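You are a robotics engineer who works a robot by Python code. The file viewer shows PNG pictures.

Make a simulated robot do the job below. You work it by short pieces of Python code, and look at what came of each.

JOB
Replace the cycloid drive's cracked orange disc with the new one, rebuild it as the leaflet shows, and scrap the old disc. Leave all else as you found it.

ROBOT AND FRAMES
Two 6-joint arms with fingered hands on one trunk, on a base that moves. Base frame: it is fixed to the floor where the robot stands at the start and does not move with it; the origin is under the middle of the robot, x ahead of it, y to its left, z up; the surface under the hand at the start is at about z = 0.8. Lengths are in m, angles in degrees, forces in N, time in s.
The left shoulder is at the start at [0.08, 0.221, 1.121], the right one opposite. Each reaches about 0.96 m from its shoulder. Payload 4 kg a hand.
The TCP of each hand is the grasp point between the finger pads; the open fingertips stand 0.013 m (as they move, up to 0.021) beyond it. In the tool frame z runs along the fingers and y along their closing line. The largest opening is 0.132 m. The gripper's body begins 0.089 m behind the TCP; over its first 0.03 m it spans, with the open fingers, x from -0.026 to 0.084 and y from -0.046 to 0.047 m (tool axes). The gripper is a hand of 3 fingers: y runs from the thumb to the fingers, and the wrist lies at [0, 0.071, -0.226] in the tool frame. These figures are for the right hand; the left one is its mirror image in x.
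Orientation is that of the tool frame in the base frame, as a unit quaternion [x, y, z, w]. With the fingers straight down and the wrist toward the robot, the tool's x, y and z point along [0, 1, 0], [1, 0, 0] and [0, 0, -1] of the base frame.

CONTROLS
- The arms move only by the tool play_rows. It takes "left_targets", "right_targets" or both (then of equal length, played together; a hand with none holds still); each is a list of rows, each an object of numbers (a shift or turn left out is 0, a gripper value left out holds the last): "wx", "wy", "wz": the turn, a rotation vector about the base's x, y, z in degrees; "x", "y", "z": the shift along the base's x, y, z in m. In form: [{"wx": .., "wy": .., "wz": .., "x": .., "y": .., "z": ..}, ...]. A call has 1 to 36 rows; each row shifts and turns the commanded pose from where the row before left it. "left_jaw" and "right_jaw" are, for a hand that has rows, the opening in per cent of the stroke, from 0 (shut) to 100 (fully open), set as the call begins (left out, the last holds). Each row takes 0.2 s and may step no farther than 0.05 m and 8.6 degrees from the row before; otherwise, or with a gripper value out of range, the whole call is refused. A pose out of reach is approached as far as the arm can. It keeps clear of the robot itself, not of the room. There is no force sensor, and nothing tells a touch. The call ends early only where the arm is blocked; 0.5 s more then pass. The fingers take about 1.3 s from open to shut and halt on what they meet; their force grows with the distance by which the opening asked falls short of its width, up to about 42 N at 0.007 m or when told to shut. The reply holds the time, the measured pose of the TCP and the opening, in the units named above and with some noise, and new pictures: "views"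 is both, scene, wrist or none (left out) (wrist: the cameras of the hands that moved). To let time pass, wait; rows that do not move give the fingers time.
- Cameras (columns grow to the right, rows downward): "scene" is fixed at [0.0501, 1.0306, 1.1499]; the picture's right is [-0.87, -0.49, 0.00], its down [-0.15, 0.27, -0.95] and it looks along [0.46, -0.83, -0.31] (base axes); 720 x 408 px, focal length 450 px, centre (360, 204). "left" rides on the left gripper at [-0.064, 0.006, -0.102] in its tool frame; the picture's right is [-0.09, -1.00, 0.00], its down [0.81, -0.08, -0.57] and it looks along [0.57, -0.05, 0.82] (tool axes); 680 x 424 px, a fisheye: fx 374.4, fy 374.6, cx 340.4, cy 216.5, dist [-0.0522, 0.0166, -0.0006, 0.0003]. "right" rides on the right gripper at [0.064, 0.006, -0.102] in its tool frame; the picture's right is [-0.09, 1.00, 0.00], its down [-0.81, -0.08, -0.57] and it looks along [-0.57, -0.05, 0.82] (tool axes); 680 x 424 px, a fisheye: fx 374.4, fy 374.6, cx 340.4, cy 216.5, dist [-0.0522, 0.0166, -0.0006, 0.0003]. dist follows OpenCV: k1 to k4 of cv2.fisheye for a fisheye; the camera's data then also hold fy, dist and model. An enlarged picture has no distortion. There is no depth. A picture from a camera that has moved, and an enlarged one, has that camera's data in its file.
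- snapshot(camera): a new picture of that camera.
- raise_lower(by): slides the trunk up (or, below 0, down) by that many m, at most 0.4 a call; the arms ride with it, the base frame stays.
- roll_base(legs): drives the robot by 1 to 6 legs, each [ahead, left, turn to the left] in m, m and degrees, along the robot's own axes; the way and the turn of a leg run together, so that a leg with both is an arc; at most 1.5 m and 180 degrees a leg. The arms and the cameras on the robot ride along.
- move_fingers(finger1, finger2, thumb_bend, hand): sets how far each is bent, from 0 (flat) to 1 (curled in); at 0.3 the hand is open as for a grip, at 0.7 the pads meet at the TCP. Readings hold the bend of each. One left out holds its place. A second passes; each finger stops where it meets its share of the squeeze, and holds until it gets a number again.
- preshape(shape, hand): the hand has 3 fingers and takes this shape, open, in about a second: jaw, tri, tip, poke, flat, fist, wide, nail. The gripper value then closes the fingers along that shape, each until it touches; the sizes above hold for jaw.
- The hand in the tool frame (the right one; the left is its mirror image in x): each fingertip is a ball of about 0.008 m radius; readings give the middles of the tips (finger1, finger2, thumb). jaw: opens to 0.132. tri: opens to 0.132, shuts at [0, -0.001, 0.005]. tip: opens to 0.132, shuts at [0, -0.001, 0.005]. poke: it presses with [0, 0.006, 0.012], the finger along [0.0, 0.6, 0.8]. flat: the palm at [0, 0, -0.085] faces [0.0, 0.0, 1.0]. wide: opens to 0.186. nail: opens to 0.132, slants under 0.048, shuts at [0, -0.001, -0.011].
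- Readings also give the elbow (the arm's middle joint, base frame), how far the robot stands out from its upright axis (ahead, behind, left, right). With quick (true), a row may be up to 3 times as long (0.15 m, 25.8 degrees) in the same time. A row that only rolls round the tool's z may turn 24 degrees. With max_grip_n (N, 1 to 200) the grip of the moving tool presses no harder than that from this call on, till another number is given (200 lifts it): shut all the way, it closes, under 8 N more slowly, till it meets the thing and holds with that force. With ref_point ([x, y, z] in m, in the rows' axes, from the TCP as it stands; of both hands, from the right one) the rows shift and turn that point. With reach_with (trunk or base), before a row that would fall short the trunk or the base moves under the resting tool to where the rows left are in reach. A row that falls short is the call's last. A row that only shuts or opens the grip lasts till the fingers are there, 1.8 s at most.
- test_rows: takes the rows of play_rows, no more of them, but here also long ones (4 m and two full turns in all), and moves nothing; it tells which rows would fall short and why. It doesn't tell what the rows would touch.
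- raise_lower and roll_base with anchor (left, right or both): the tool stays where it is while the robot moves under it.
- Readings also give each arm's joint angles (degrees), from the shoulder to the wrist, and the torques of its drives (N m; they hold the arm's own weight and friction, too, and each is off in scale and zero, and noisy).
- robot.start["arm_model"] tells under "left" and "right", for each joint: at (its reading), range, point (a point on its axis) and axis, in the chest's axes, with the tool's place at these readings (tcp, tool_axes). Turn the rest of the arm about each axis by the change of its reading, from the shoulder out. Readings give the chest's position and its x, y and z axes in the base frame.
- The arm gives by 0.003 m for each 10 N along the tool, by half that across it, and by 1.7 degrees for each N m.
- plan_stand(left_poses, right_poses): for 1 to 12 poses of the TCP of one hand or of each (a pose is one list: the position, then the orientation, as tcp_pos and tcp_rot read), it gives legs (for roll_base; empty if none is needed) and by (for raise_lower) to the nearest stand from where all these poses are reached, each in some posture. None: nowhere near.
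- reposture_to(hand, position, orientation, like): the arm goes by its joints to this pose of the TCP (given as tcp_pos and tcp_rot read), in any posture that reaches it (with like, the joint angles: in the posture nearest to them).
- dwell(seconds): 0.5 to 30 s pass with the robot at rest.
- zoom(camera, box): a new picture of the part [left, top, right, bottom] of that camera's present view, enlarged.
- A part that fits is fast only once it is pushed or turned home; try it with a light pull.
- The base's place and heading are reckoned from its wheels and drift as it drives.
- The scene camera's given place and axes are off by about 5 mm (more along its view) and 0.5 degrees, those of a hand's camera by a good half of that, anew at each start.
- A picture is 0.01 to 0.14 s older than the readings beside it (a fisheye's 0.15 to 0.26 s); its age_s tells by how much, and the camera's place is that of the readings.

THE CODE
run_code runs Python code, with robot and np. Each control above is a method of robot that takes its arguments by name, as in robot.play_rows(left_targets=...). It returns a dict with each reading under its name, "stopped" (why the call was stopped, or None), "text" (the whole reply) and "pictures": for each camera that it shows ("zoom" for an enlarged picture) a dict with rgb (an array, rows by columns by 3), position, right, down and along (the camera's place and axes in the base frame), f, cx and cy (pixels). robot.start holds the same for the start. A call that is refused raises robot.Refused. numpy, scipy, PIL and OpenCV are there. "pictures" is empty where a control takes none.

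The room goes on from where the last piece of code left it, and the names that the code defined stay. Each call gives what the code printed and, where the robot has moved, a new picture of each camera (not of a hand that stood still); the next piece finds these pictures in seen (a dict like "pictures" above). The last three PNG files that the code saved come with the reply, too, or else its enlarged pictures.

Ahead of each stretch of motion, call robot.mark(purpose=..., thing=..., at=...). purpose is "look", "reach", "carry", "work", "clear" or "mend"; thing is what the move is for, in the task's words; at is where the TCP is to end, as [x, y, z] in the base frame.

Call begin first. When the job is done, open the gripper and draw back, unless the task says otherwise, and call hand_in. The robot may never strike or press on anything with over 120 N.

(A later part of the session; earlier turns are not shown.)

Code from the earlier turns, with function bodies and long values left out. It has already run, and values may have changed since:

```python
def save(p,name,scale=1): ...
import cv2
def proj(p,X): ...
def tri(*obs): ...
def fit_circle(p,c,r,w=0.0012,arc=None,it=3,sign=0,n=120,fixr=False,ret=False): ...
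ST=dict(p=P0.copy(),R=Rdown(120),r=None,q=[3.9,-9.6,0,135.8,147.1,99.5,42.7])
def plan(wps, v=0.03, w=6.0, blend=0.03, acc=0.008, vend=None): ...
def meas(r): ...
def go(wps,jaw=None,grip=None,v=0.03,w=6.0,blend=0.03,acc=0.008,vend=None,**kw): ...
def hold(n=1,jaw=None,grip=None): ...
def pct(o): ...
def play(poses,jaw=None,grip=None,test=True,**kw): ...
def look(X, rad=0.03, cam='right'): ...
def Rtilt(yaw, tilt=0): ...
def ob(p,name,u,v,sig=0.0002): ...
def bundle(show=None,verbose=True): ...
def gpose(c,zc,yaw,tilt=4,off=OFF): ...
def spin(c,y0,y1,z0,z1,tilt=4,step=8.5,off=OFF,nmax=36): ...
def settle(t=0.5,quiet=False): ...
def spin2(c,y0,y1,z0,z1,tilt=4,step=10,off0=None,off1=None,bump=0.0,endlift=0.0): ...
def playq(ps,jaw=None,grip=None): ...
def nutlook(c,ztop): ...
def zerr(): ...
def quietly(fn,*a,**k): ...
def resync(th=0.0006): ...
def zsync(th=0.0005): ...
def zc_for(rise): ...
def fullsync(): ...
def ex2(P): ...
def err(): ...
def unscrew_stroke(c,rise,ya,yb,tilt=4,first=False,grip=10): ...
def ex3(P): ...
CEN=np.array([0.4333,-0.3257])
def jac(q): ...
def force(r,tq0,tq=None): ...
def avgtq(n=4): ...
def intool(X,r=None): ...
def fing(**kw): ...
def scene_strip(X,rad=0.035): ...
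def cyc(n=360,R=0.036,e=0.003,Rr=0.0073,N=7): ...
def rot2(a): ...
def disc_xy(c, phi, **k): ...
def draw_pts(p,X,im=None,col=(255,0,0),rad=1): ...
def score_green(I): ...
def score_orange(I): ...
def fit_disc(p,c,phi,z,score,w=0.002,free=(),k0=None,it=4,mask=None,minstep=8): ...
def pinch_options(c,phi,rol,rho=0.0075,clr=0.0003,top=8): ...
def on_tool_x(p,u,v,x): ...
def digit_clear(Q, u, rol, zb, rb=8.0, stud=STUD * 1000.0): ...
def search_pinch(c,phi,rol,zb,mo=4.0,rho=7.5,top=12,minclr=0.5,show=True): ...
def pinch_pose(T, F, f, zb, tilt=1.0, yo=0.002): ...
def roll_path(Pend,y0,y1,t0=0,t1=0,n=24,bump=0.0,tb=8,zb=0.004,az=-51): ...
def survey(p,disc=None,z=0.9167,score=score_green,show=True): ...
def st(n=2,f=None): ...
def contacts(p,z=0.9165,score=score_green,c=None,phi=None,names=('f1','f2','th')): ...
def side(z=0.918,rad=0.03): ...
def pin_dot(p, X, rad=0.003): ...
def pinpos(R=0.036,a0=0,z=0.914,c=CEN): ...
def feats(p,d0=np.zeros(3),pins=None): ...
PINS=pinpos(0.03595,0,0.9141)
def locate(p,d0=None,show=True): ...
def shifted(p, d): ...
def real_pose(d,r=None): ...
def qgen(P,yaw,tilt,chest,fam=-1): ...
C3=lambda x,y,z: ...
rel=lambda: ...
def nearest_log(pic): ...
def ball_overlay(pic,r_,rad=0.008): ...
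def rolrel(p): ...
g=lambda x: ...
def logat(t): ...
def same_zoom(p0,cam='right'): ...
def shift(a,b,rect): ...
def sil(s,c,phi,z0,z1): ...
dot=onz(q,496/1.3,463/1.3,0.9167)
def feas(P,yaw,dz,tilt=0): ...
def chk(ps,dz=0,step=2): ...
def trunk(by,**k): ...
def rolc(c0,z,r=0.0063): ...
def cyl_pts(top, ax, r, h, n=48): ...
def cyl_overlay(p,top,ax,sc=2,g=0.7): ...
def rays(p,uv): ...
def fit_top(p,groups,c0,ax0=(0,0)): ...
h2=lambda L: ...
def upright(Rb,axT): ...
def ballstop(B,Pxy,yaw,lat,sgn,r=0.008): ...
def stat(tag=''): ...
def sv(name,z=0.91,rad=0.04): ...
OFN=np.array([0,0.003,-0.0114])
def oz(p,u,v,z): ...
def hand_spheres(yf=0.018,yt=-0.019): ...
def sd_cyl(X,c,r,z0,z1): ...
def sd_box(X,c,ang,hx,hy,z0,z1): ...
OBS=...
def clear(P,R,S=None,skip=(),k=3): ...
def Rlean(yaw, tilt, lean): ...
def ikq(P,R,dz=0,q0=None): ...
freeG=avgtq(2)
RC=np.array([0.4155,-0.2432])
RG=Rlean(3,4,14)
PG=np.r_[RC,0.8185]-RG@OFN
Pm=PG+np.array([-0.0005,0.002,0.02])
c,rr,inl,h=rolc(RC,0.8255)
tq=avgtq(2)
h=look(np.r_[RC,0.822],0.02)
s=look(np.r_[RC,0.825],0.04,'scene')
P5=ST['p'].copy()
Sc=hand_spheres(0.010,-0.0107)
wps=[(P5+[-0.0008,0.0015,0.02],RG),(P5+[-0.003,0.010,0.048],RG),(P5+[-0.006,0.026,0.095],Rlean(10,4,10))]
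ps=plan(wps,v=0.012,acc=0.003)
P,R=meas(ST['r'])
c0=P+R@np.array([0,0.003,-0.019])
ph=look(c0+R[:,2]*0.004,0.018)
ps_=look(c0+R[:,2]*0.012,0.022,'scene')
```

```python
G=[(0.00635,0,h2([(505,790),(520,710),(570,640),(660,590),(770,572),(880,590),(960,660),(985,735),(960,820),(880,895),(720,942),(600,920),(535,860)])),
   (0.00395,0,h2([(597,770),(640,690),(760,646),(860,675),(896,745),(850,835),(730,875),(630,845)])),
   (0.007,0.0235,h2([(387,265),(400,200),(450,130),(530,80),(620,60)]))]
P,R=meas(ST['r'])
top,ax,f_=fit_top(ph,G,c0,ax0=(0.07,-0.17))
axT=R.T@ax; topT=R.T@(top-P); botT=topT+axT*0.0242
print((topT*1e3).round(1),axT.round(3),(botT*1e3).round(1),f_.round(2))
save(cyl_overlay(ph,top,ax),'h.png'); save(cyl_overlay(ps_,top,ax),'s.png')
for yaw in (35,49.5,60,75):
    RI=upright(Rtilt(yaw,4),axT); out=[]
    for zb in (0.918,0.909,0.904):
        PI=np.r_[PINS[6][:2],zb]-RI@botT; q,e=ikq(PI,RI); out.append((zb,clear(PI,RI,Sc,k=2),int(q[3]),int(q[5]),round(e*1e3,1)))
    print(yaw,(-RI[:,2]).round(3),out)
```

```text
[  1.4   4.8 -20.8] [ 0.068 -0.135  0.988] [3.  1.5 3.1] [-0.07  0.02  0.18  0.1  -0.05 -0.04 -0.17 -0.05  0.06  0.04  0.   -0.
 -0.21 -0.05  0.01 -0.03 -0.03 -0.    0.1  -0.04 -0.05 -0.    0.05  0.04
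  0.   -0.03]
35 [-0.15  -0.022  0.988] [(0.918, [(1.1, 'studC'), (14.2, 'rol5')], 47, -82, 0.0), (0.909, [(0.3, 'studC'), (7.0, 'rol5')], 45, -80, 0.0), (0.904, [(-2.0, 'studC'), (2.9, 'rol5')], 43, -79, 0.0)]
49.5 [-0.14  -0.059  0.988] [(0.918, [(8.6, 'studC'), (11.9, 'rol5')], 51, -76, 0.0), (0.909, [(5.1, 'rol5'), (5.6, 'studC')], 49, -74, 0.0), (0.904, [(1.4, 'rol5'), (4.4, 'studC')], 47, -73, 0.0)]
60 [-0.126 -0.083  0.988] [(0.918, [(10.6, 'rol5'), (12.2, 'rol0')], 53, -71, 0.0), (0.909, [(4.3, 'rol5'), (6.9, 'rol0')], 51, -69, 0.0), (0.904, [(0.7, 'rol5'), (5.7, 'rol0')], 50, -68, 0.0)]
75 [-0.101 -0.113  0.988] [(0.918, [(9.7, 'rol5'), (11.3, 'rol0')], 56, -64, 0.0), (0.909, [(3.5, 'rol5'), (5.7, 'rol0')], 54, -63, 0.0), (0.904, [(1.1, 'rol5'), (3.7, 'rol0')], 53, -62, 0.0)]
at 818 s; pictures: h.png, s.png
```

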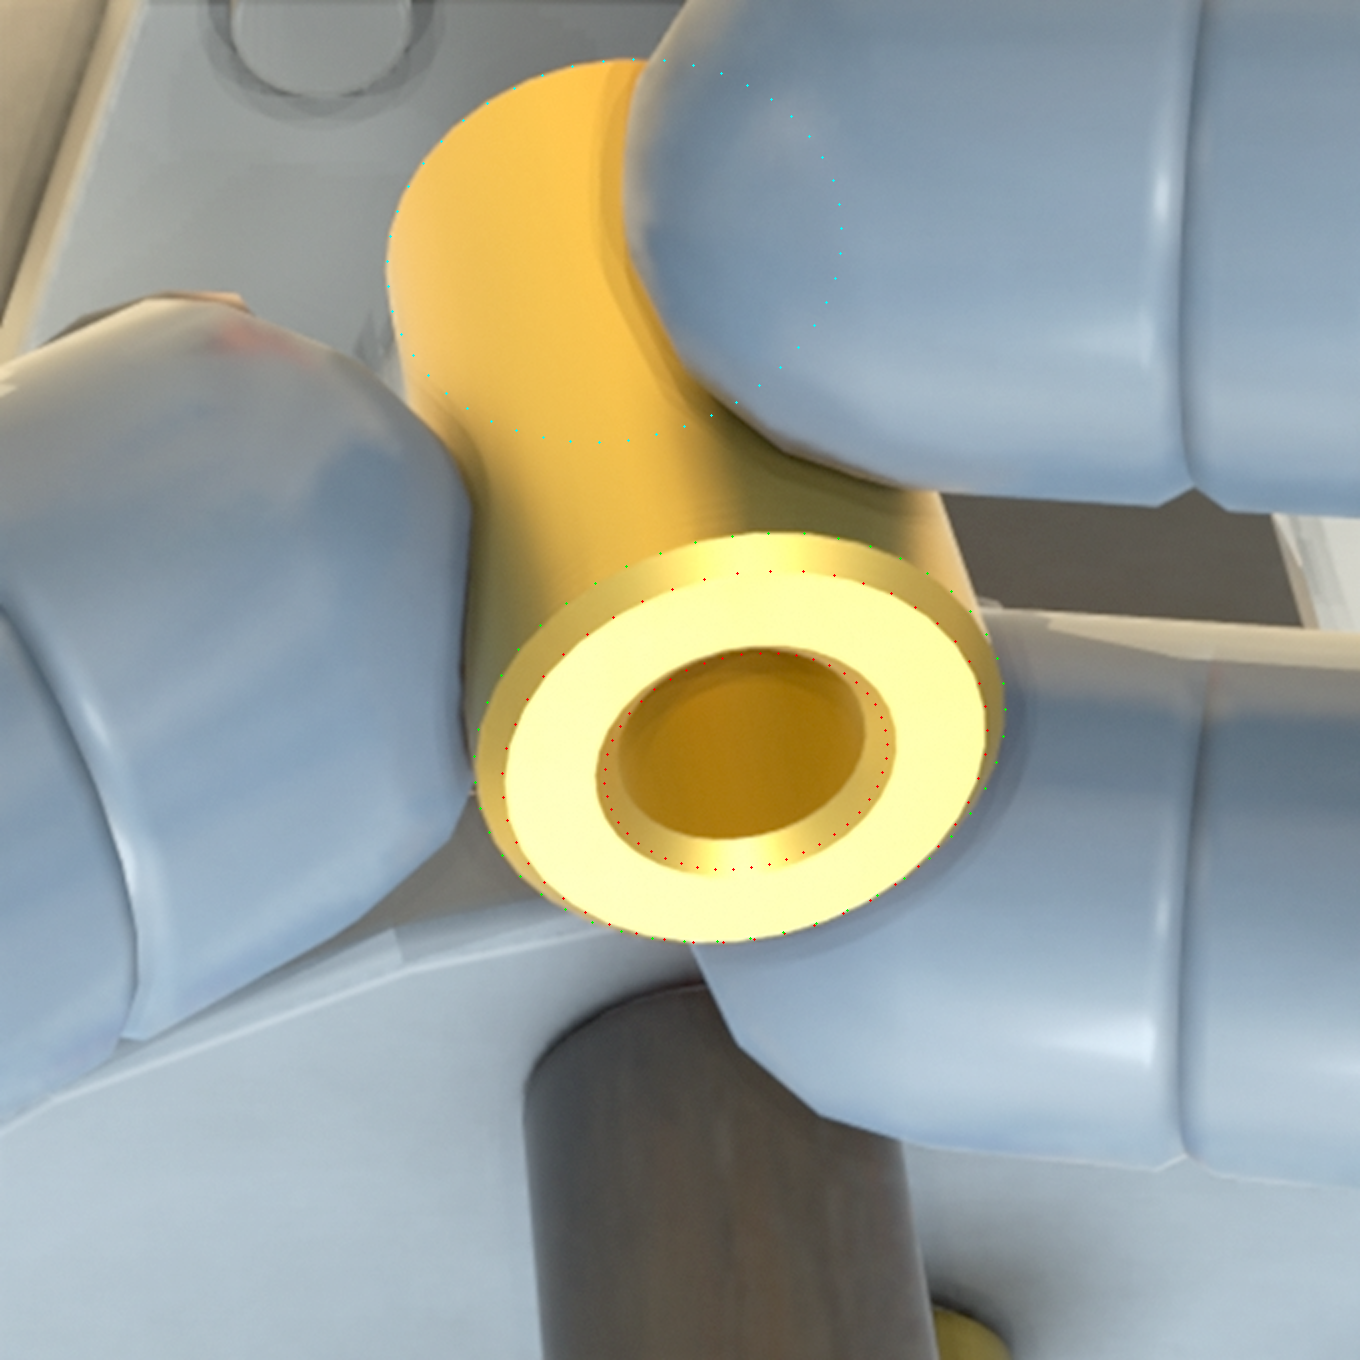

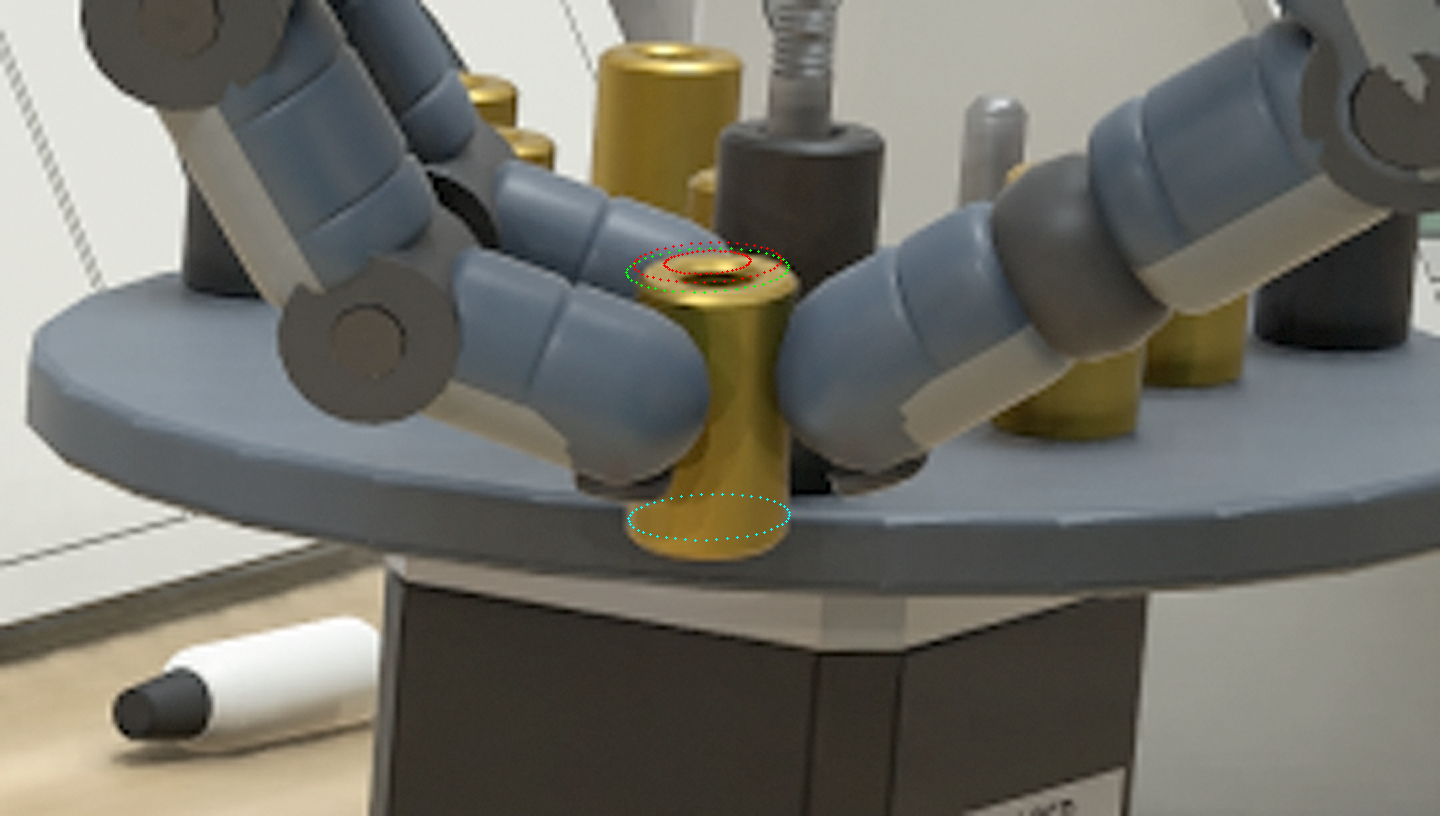

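```python
camT=np.array([0.064,0.006,-0.102]); ray=(topT-camT)/np.linalg.norm(topT-camT)
topT=topT+ray*0.0018; axT=np.array([0.06,-0.12,0.99]); axT/=np.linalg.norm(axT); botT=topT+axT*0.0242
RI=upright(Rtilt(55,4),axT); PIN6=PINS[6].copy()
PI=np.r_[PIN6[:2],0.9225]-RI@botT
wps=[((0.408,-0.228,0.972),Rlean(32,6,3)),((0.420,-0.335,0.972),RI),(PI+[0,0,0.025],RI),(PI,RI)]
ps=plan(wps,v=0.02,w=5,acc=0.004,blend=0.025); print(len(ps),chk(ps),[clear(P,R,Sc,k=1)[0][0] for P,R in ps])
play(ps); settle(); freeI=avgtq(2)
p=look(np.array([CEN[0],CEN[1],0.915]),0.065); d=locate(p); save(p,'h0.png',2)
P,R=meas(ST['r']); top=P+R@topT; ax=R@axT
ph=look(top+ax*0.012,0.022); ps_=look(top+ax*0.02,0.022,'scene')
save(cyl_overlay(ph,top,ax),'h.png'); save(cyl_overlay(ps_,top-d,ax),'s.png')
print('bottom-pin',((P+R@botT-PIN6-d)*1e3).round(1))
```

```text
18 [(74, -106, 0.0), (77, -106, 0.0), (81, -106, 0.0), (84, -105, 0.0), (82, -99, 0.0), (76, -91, 0.0), (68, -83, 0.0), (59, -78, 0.0), (55, -75, 0.0), (54, -74, 0.0)] [25.0, 24.6, 24.4, 26.8, 27.9, 32.9, 35.6, 33.2, 30.2, 28.8, 33.0, 43.9, 32.4, 22.2, 16.2, 12.2, 10.6, 10.2]
t 821.9 stop None pos [ 0.4237 -0.3652  0.9276] err mm [-0.1 -2.   0.7] rot err [-0.41 -0.02 -0.13] open 0.0039 bend [0.74, 0.74, 0.56] 
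   q [50.6, 31.0, 0.0, 54.8, -32.0, -74.8, -99.0] tq [0.17, 16.31, 1.37, 7.97, -0.35, 0.24, 0.1] chz 1.526 
   tips [[0.0121, 0.0095, -0.0112], [-0.0118, 0.01, -0.0113], [-0.0006, -0.011, -0.0122]]
t 822.4 stop None pos [ 0.4237 -0.3652  0.9276] err mm [-0.1 -2.   0.7] rot err [-0.41 -0.02 -0.13] open 0.0039 bend [0.74, 0.74, 0.56] 
   q [50.6, 31.0, 0.0, 54.8, -32.0, -74.8, -99.0] tq [0.16, 16.43, 1.92, 8.0, -0.4, 0.29, 0.06] chz 1.526 
   tips [[0.0121, 0.0095, -0.0112], [-0.0118, 0.01, -0.0113], [-0.0006, -0.011, -0.0122]]
locate [-1.32  0.17  0.93] ['p0', 'p1', 'p2', 'p3', 'p6', 's0', 's2'] rms 0.19
bottom-pin [ 1.3 -2.2  8.1]
at 823 s; pictures: scene, right, h0.png, h.png, s.png
```

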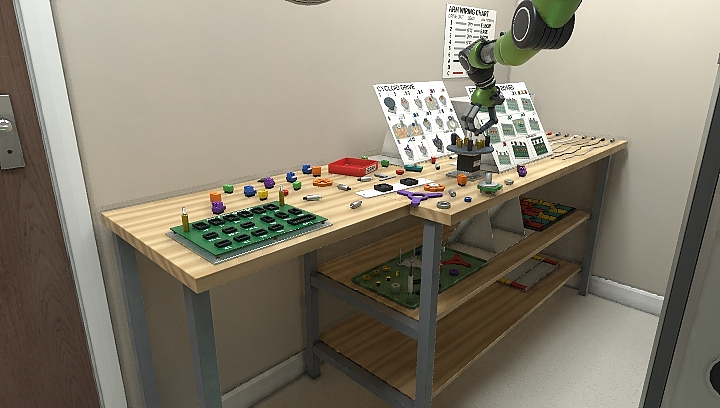

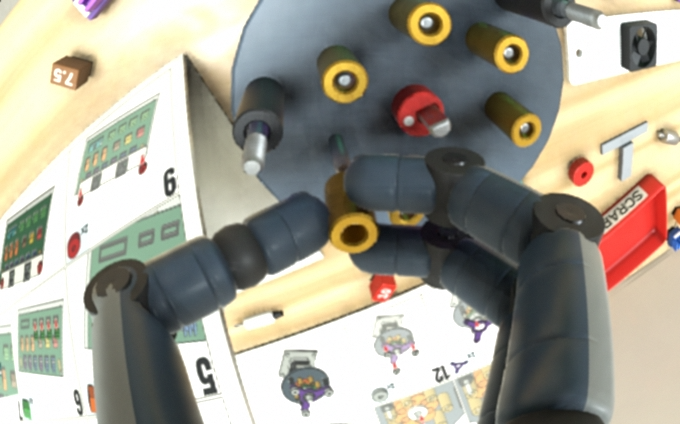

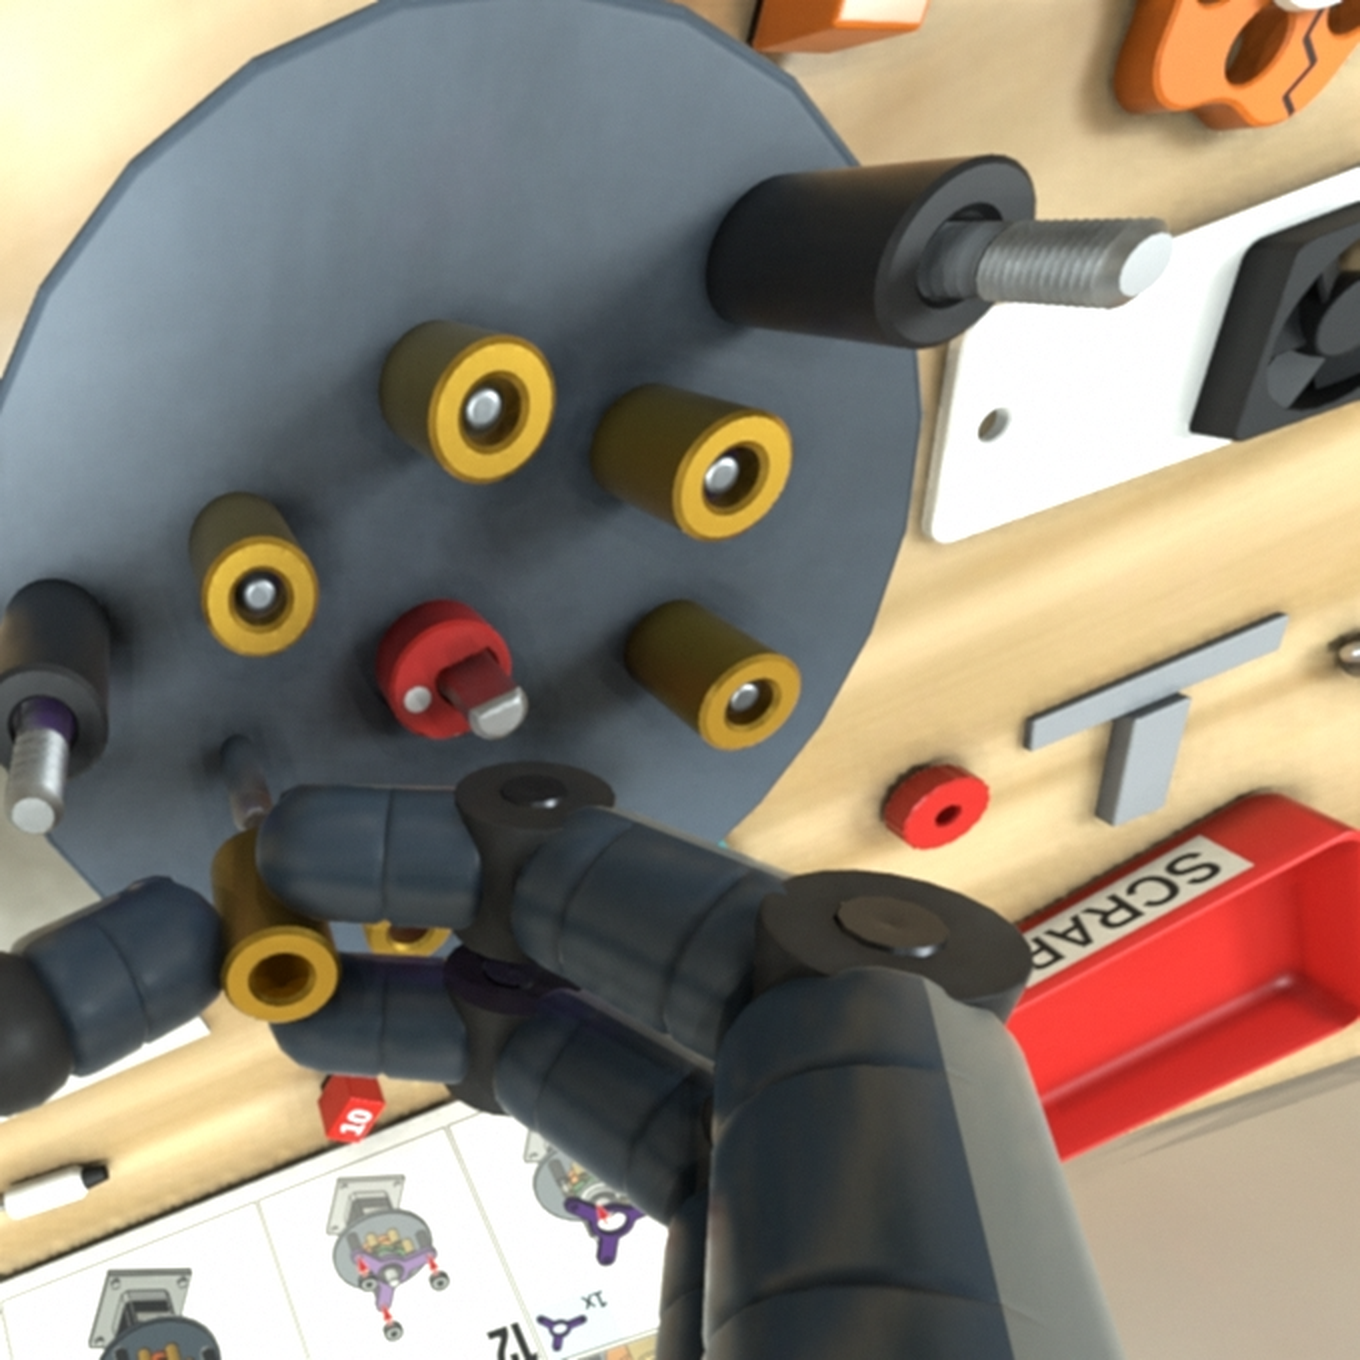

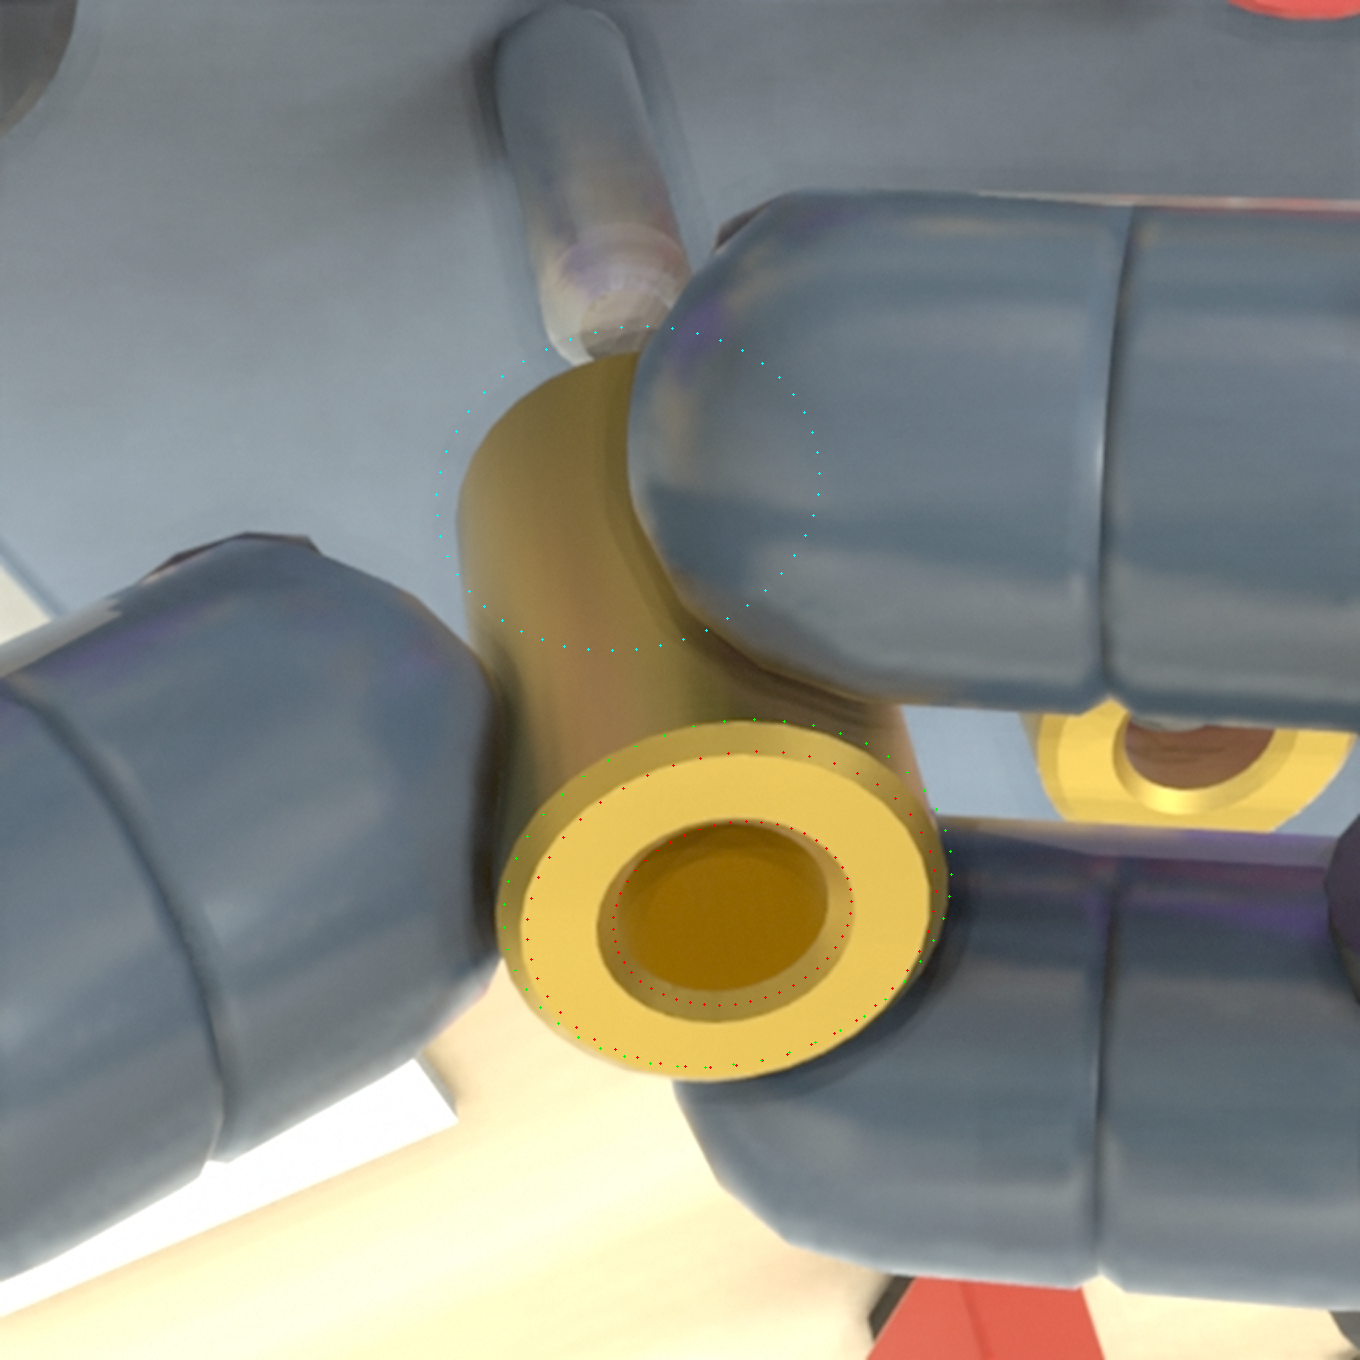

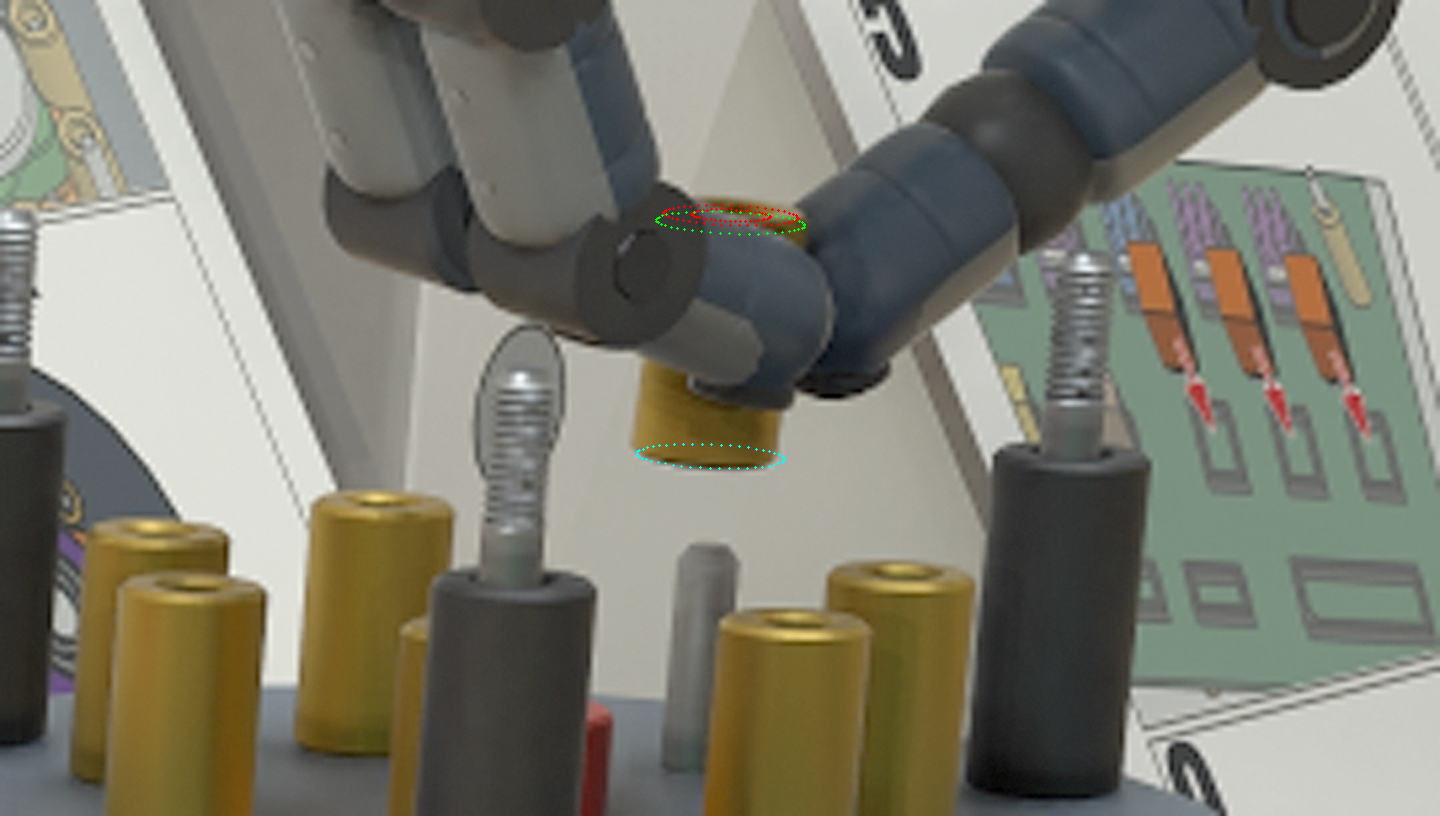

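```python
q2=lambda u,v:((u+.5)/2-.5,(v+.5)/2-.5)
phs=shifted(ph,d)
Xb=tri((phs,*q2(648,513)),(ps_,*q2(705,455))); Xt=tri((phs,*q2(725,920)),(ps_,*q2(730,213)))
print(Xb,Xt); print('pin proj',proj(phs,PIN6)*2,proj(ps_,PIN6)*2)
print('bottom-pin',((Xb[0]-PIN6)*1e3).round(1),'axis',((Xb[0]-Xt[0])*1e3).round(1))
pr=shifted(p,d)
cr=fit_circle(pr,np.r_[CEN+[-0.0006,-0.0024],0.9037],0.0085,w=0.0015); print('red cam',((cr[0][:2]-CEN)*1e3).round(2),cr[1:])
dot=oz(pr,417,698,0.9037); print('dot',((dot[:2]-CEN)*1e3).round(1),np.degrees(np.arctan2(*(dot[:2]-CEN)[::-1])))
```

```text
Traceback (most recent call last):
  File "code272", line 3, in <module>
    Xb=tri((phs,*q2(648,513)),(ps_,*q2(705,455))); Xt=tri((phs,*q2(725,920)),(ps_,*q2(730,213)))
  File "code4", line 24, in tri
    A=np.zeros((3,3)); b=np.zeros(3); rs=[ray(*o) for o in obs]
                                          ~~~^^^^
TypeError: 'numpy.ndarray' object is not callable
at 823 s; pictures: none, as the robot has not moved
```

```python
import linecache, ast
def restore(name):
    for k in range(300,0,-1):
        src=''.join(linecache.getlines('code%d'%k))
        if 'def %s('%name in src:
            for n in ast.parse(src).body:
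                if isinstance(n,ast.FunctionDef) and n.name==name:
                    exec(ast.get_source_segment(src,n),globals()); return k
print(restore('ray'))
# any other helper that I may have overwritten
defs=set()
for k in range(1,300):
    src=''.join(linecache.getlines('code%d'%k))
    try: defs|={n.name for n in ast.parse(src).body if isinstance(n,ast.FunctionDef)}
    except Exception: pass
print([n for n in defs if not callable(globals().get(n))])
Xb=tri((phs,*q2(648,513)),(ps_,*q2(705,455))); Xt=tri((phs,*q2(725,920)),(ps_,*q2(730,213)))
print(Xb,Xt); print('pin proj',proj(phs,PIN6)*2,proj(ps_,PIN6)*2)
print('bottom-pin',((Xb[0]-PIN6)*1e3).round(1),'axis',((Xb[0]-Xt[0])*1e3).round(1))
pr=shifted(p,d)
cr=fit_circle(pr,np.r_[CEN+[-0.0006,-0.0024],0.9037],0.0085,w=0.0015); print('red cam',((cr[0][:2]-CEN)*1e3).round(2),cr[1:])
dot=oz(pr,417,698,0.9037); print('dot',((dot[:2]-CEN)*1e3).round(1),np.degrees(np.arctan2(*(dot[:2]-CEN)[::-1])))
```

```text
4
['res', 'uv']
(array([ 0.426 , -0.3626,  0.9231]), [0.0002, 0.0002]) (array([ 0.4253, -0.3627,  0.9465]), [0.0001, 0.0001])
pin proj [[621.0227 310.8785]] [[708.6149 549.7235]]
bottom-pin [ 2.  -2.2  9. ] axis [  0.7   0.1 -23.4]
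red cam [-1.14 -2.77] (0.008928317861251403, 0.7583333333333333)
dot [-2.3 -7.8] -106.47018033775187
at 823 s; pictures: none, as the robot has not moved
```

```python
P,R=meas(ST['r']); botT=R.T@(Xb[0]+d-P); topT=R.T@(Xt[0]+d-P); axT=(botT-topT)/np.linalg.norm(botT-topT); topT=botT-axT*0.0237
go([(ST['p']+[-0.0019,0.0019,-0.006],None)],v=0.002,acc=0.001); settle(1.0)
def chkpin():
    global d,ph,ps_
    p=look(np.array([CEN[0],CEN[1],0.915]),0.065); d=locate(p)
    P,R=meas(ST['r']); top=P+R@topT; ax=R@axT
    ph=look(top+ax*0.016,0.022); ps_=look(top+ax*0.02,0.022,'scene')
    a=cyl_overlay(ph,top,ax); u,v=proj(shifted(ph,d),PIN6)[0]*2; cv2.drawMarker(a,(int(u),int(v)),(255,0,255)); save(a,'h.png'); save(cyl_overlay(ps_,top-d,ax),'s.png')
    print('bottom-pin',((P+R@botT-PIN6-d)*1e3).round(1))
chkpin()
```

```text
t 824.7 stop None pos [ 0.4215 -0.3624  0.9201] err mm [-0.4 -1.1 -0.8] rot err [-0.41 -0.02 -0.13] open 0.0043 bend [0.73, 0.74, 0.56] 
   q [50.6, 30.6, 0.0, 54.3, -32.2, -74.1, -98.5] tq [0.1, 16.96, 1.27, 7.42, -0.38, 0.37, 0.14] chz 1.526 
   tips [[0.0114, 0.0098, -0.0104], [-0.0124, 0.0103, -0.0108], [-0.0006, -0.011, -0.0122]]
t 825.7 stop None pos [ 0.4212 -0.3623  0.9203] err mm [-0.7 -1.  -0.6] rot err [-0.41 -0.02 -0.13] open 0.0042 bend [0.73, 0.74, 0.56] 
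   q [50.6, 30.5, 0.0, 54.5, -32.2, -74.1, -98.5] tq [-0.14, 16.49, 1.46, 8.08, -0.35, 0.31, 0.12] chz 1.526 
   tips [[0.0114, 0.0098, -0.0104], [-0.0124, 0.0103, -0.0108], [-0.0006, -0.011, -0.0122]]
locate [-1.38  0.55 -1.05] ['p0', 'p1', 'p2', 'p3', 'p5', 's2'] rms 0.06
bottom-pin [-0.4  0.4  3.7]
at 826 s; pictures: scene, right, h.png, s.png
```

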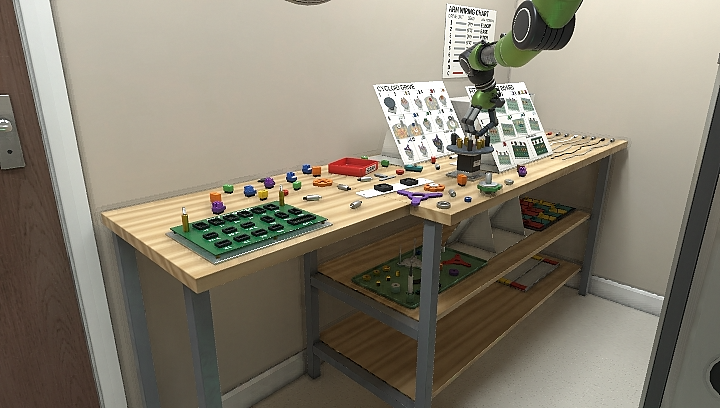

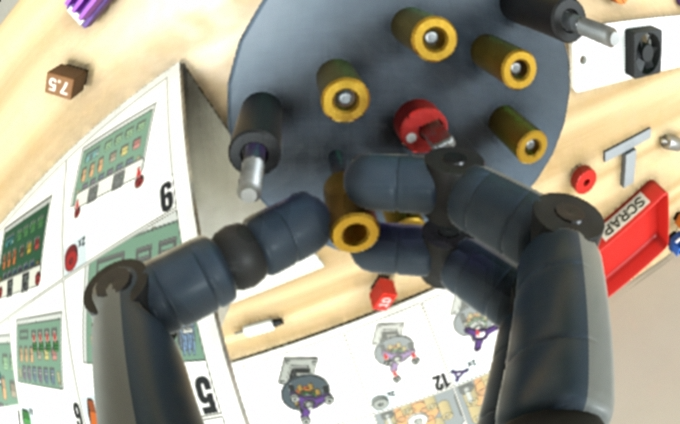

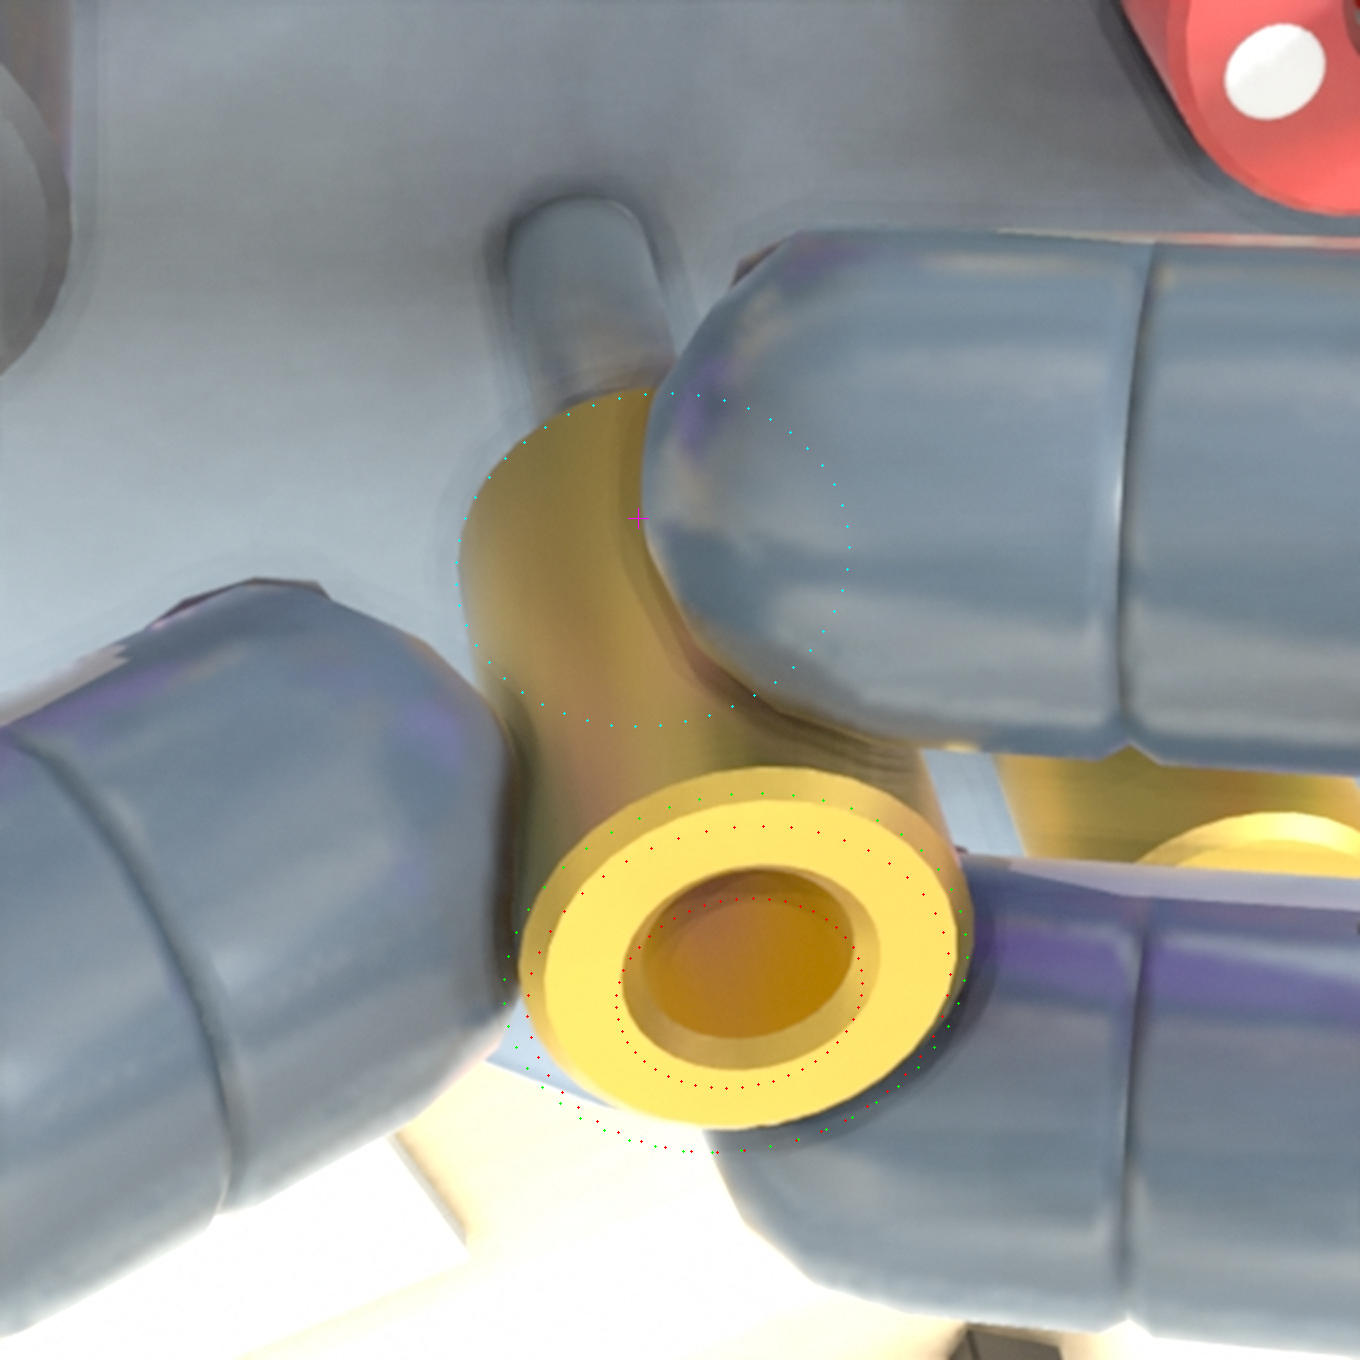

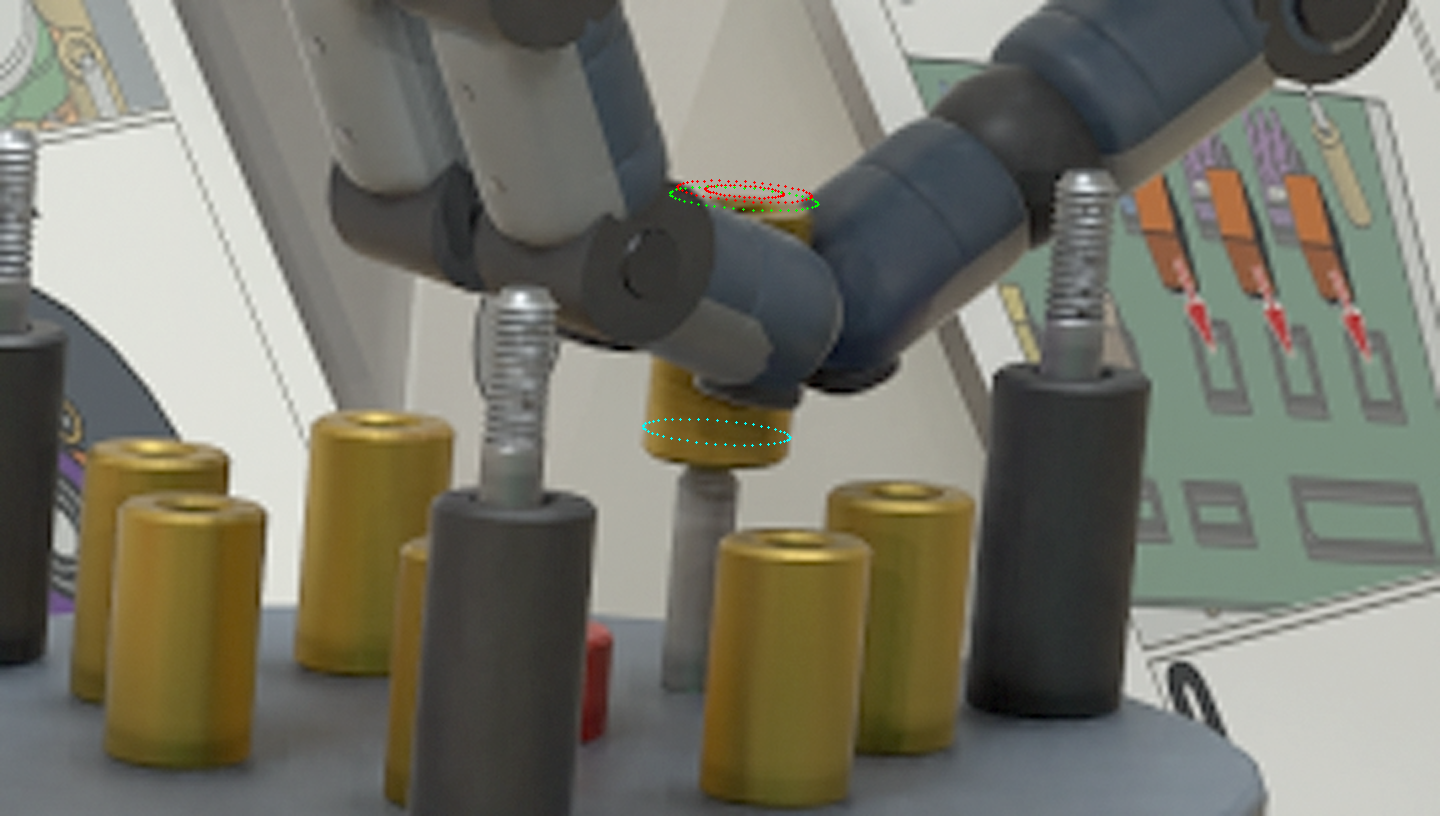

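```python
trunk(-0.008)
tq=avgtq(2); print(force(ST['r'],freeI,tq)[0])
chkpin()
```

```text
t 826.6 stop None pos [ 0.4212 -0.363   0.9126] err mm [-0.7 -1.7 -0.3] rot err [-0.28 -0.05 -0.37] open 0.0042 bend [0.73, 0.74, 0.56] 
   q [50.7, 30.5, 0.0, 54.5, -32.2, -74.1, -98.5] tq [0.22, 16.1, 1.76, 7.71, -0.33, 0.06, -0.01] chz 1.5165 
   tips [[0.0114, 0.0098, -0.0104], [-0.0124, 0.0103, -0.0108], [-0.0006, -0.011, -0.0122]]
[ 1.2 -0.7  0.7]
locate [-0.9   0.86  0.09] ['p0', 'p1', 'p2', 'p3', 's0', 's2'] rms 0.12
bottom-pin [-1.  -0.4 -5.2]
at 828 s; pictures: scene, right, left, h.png, s.png
```

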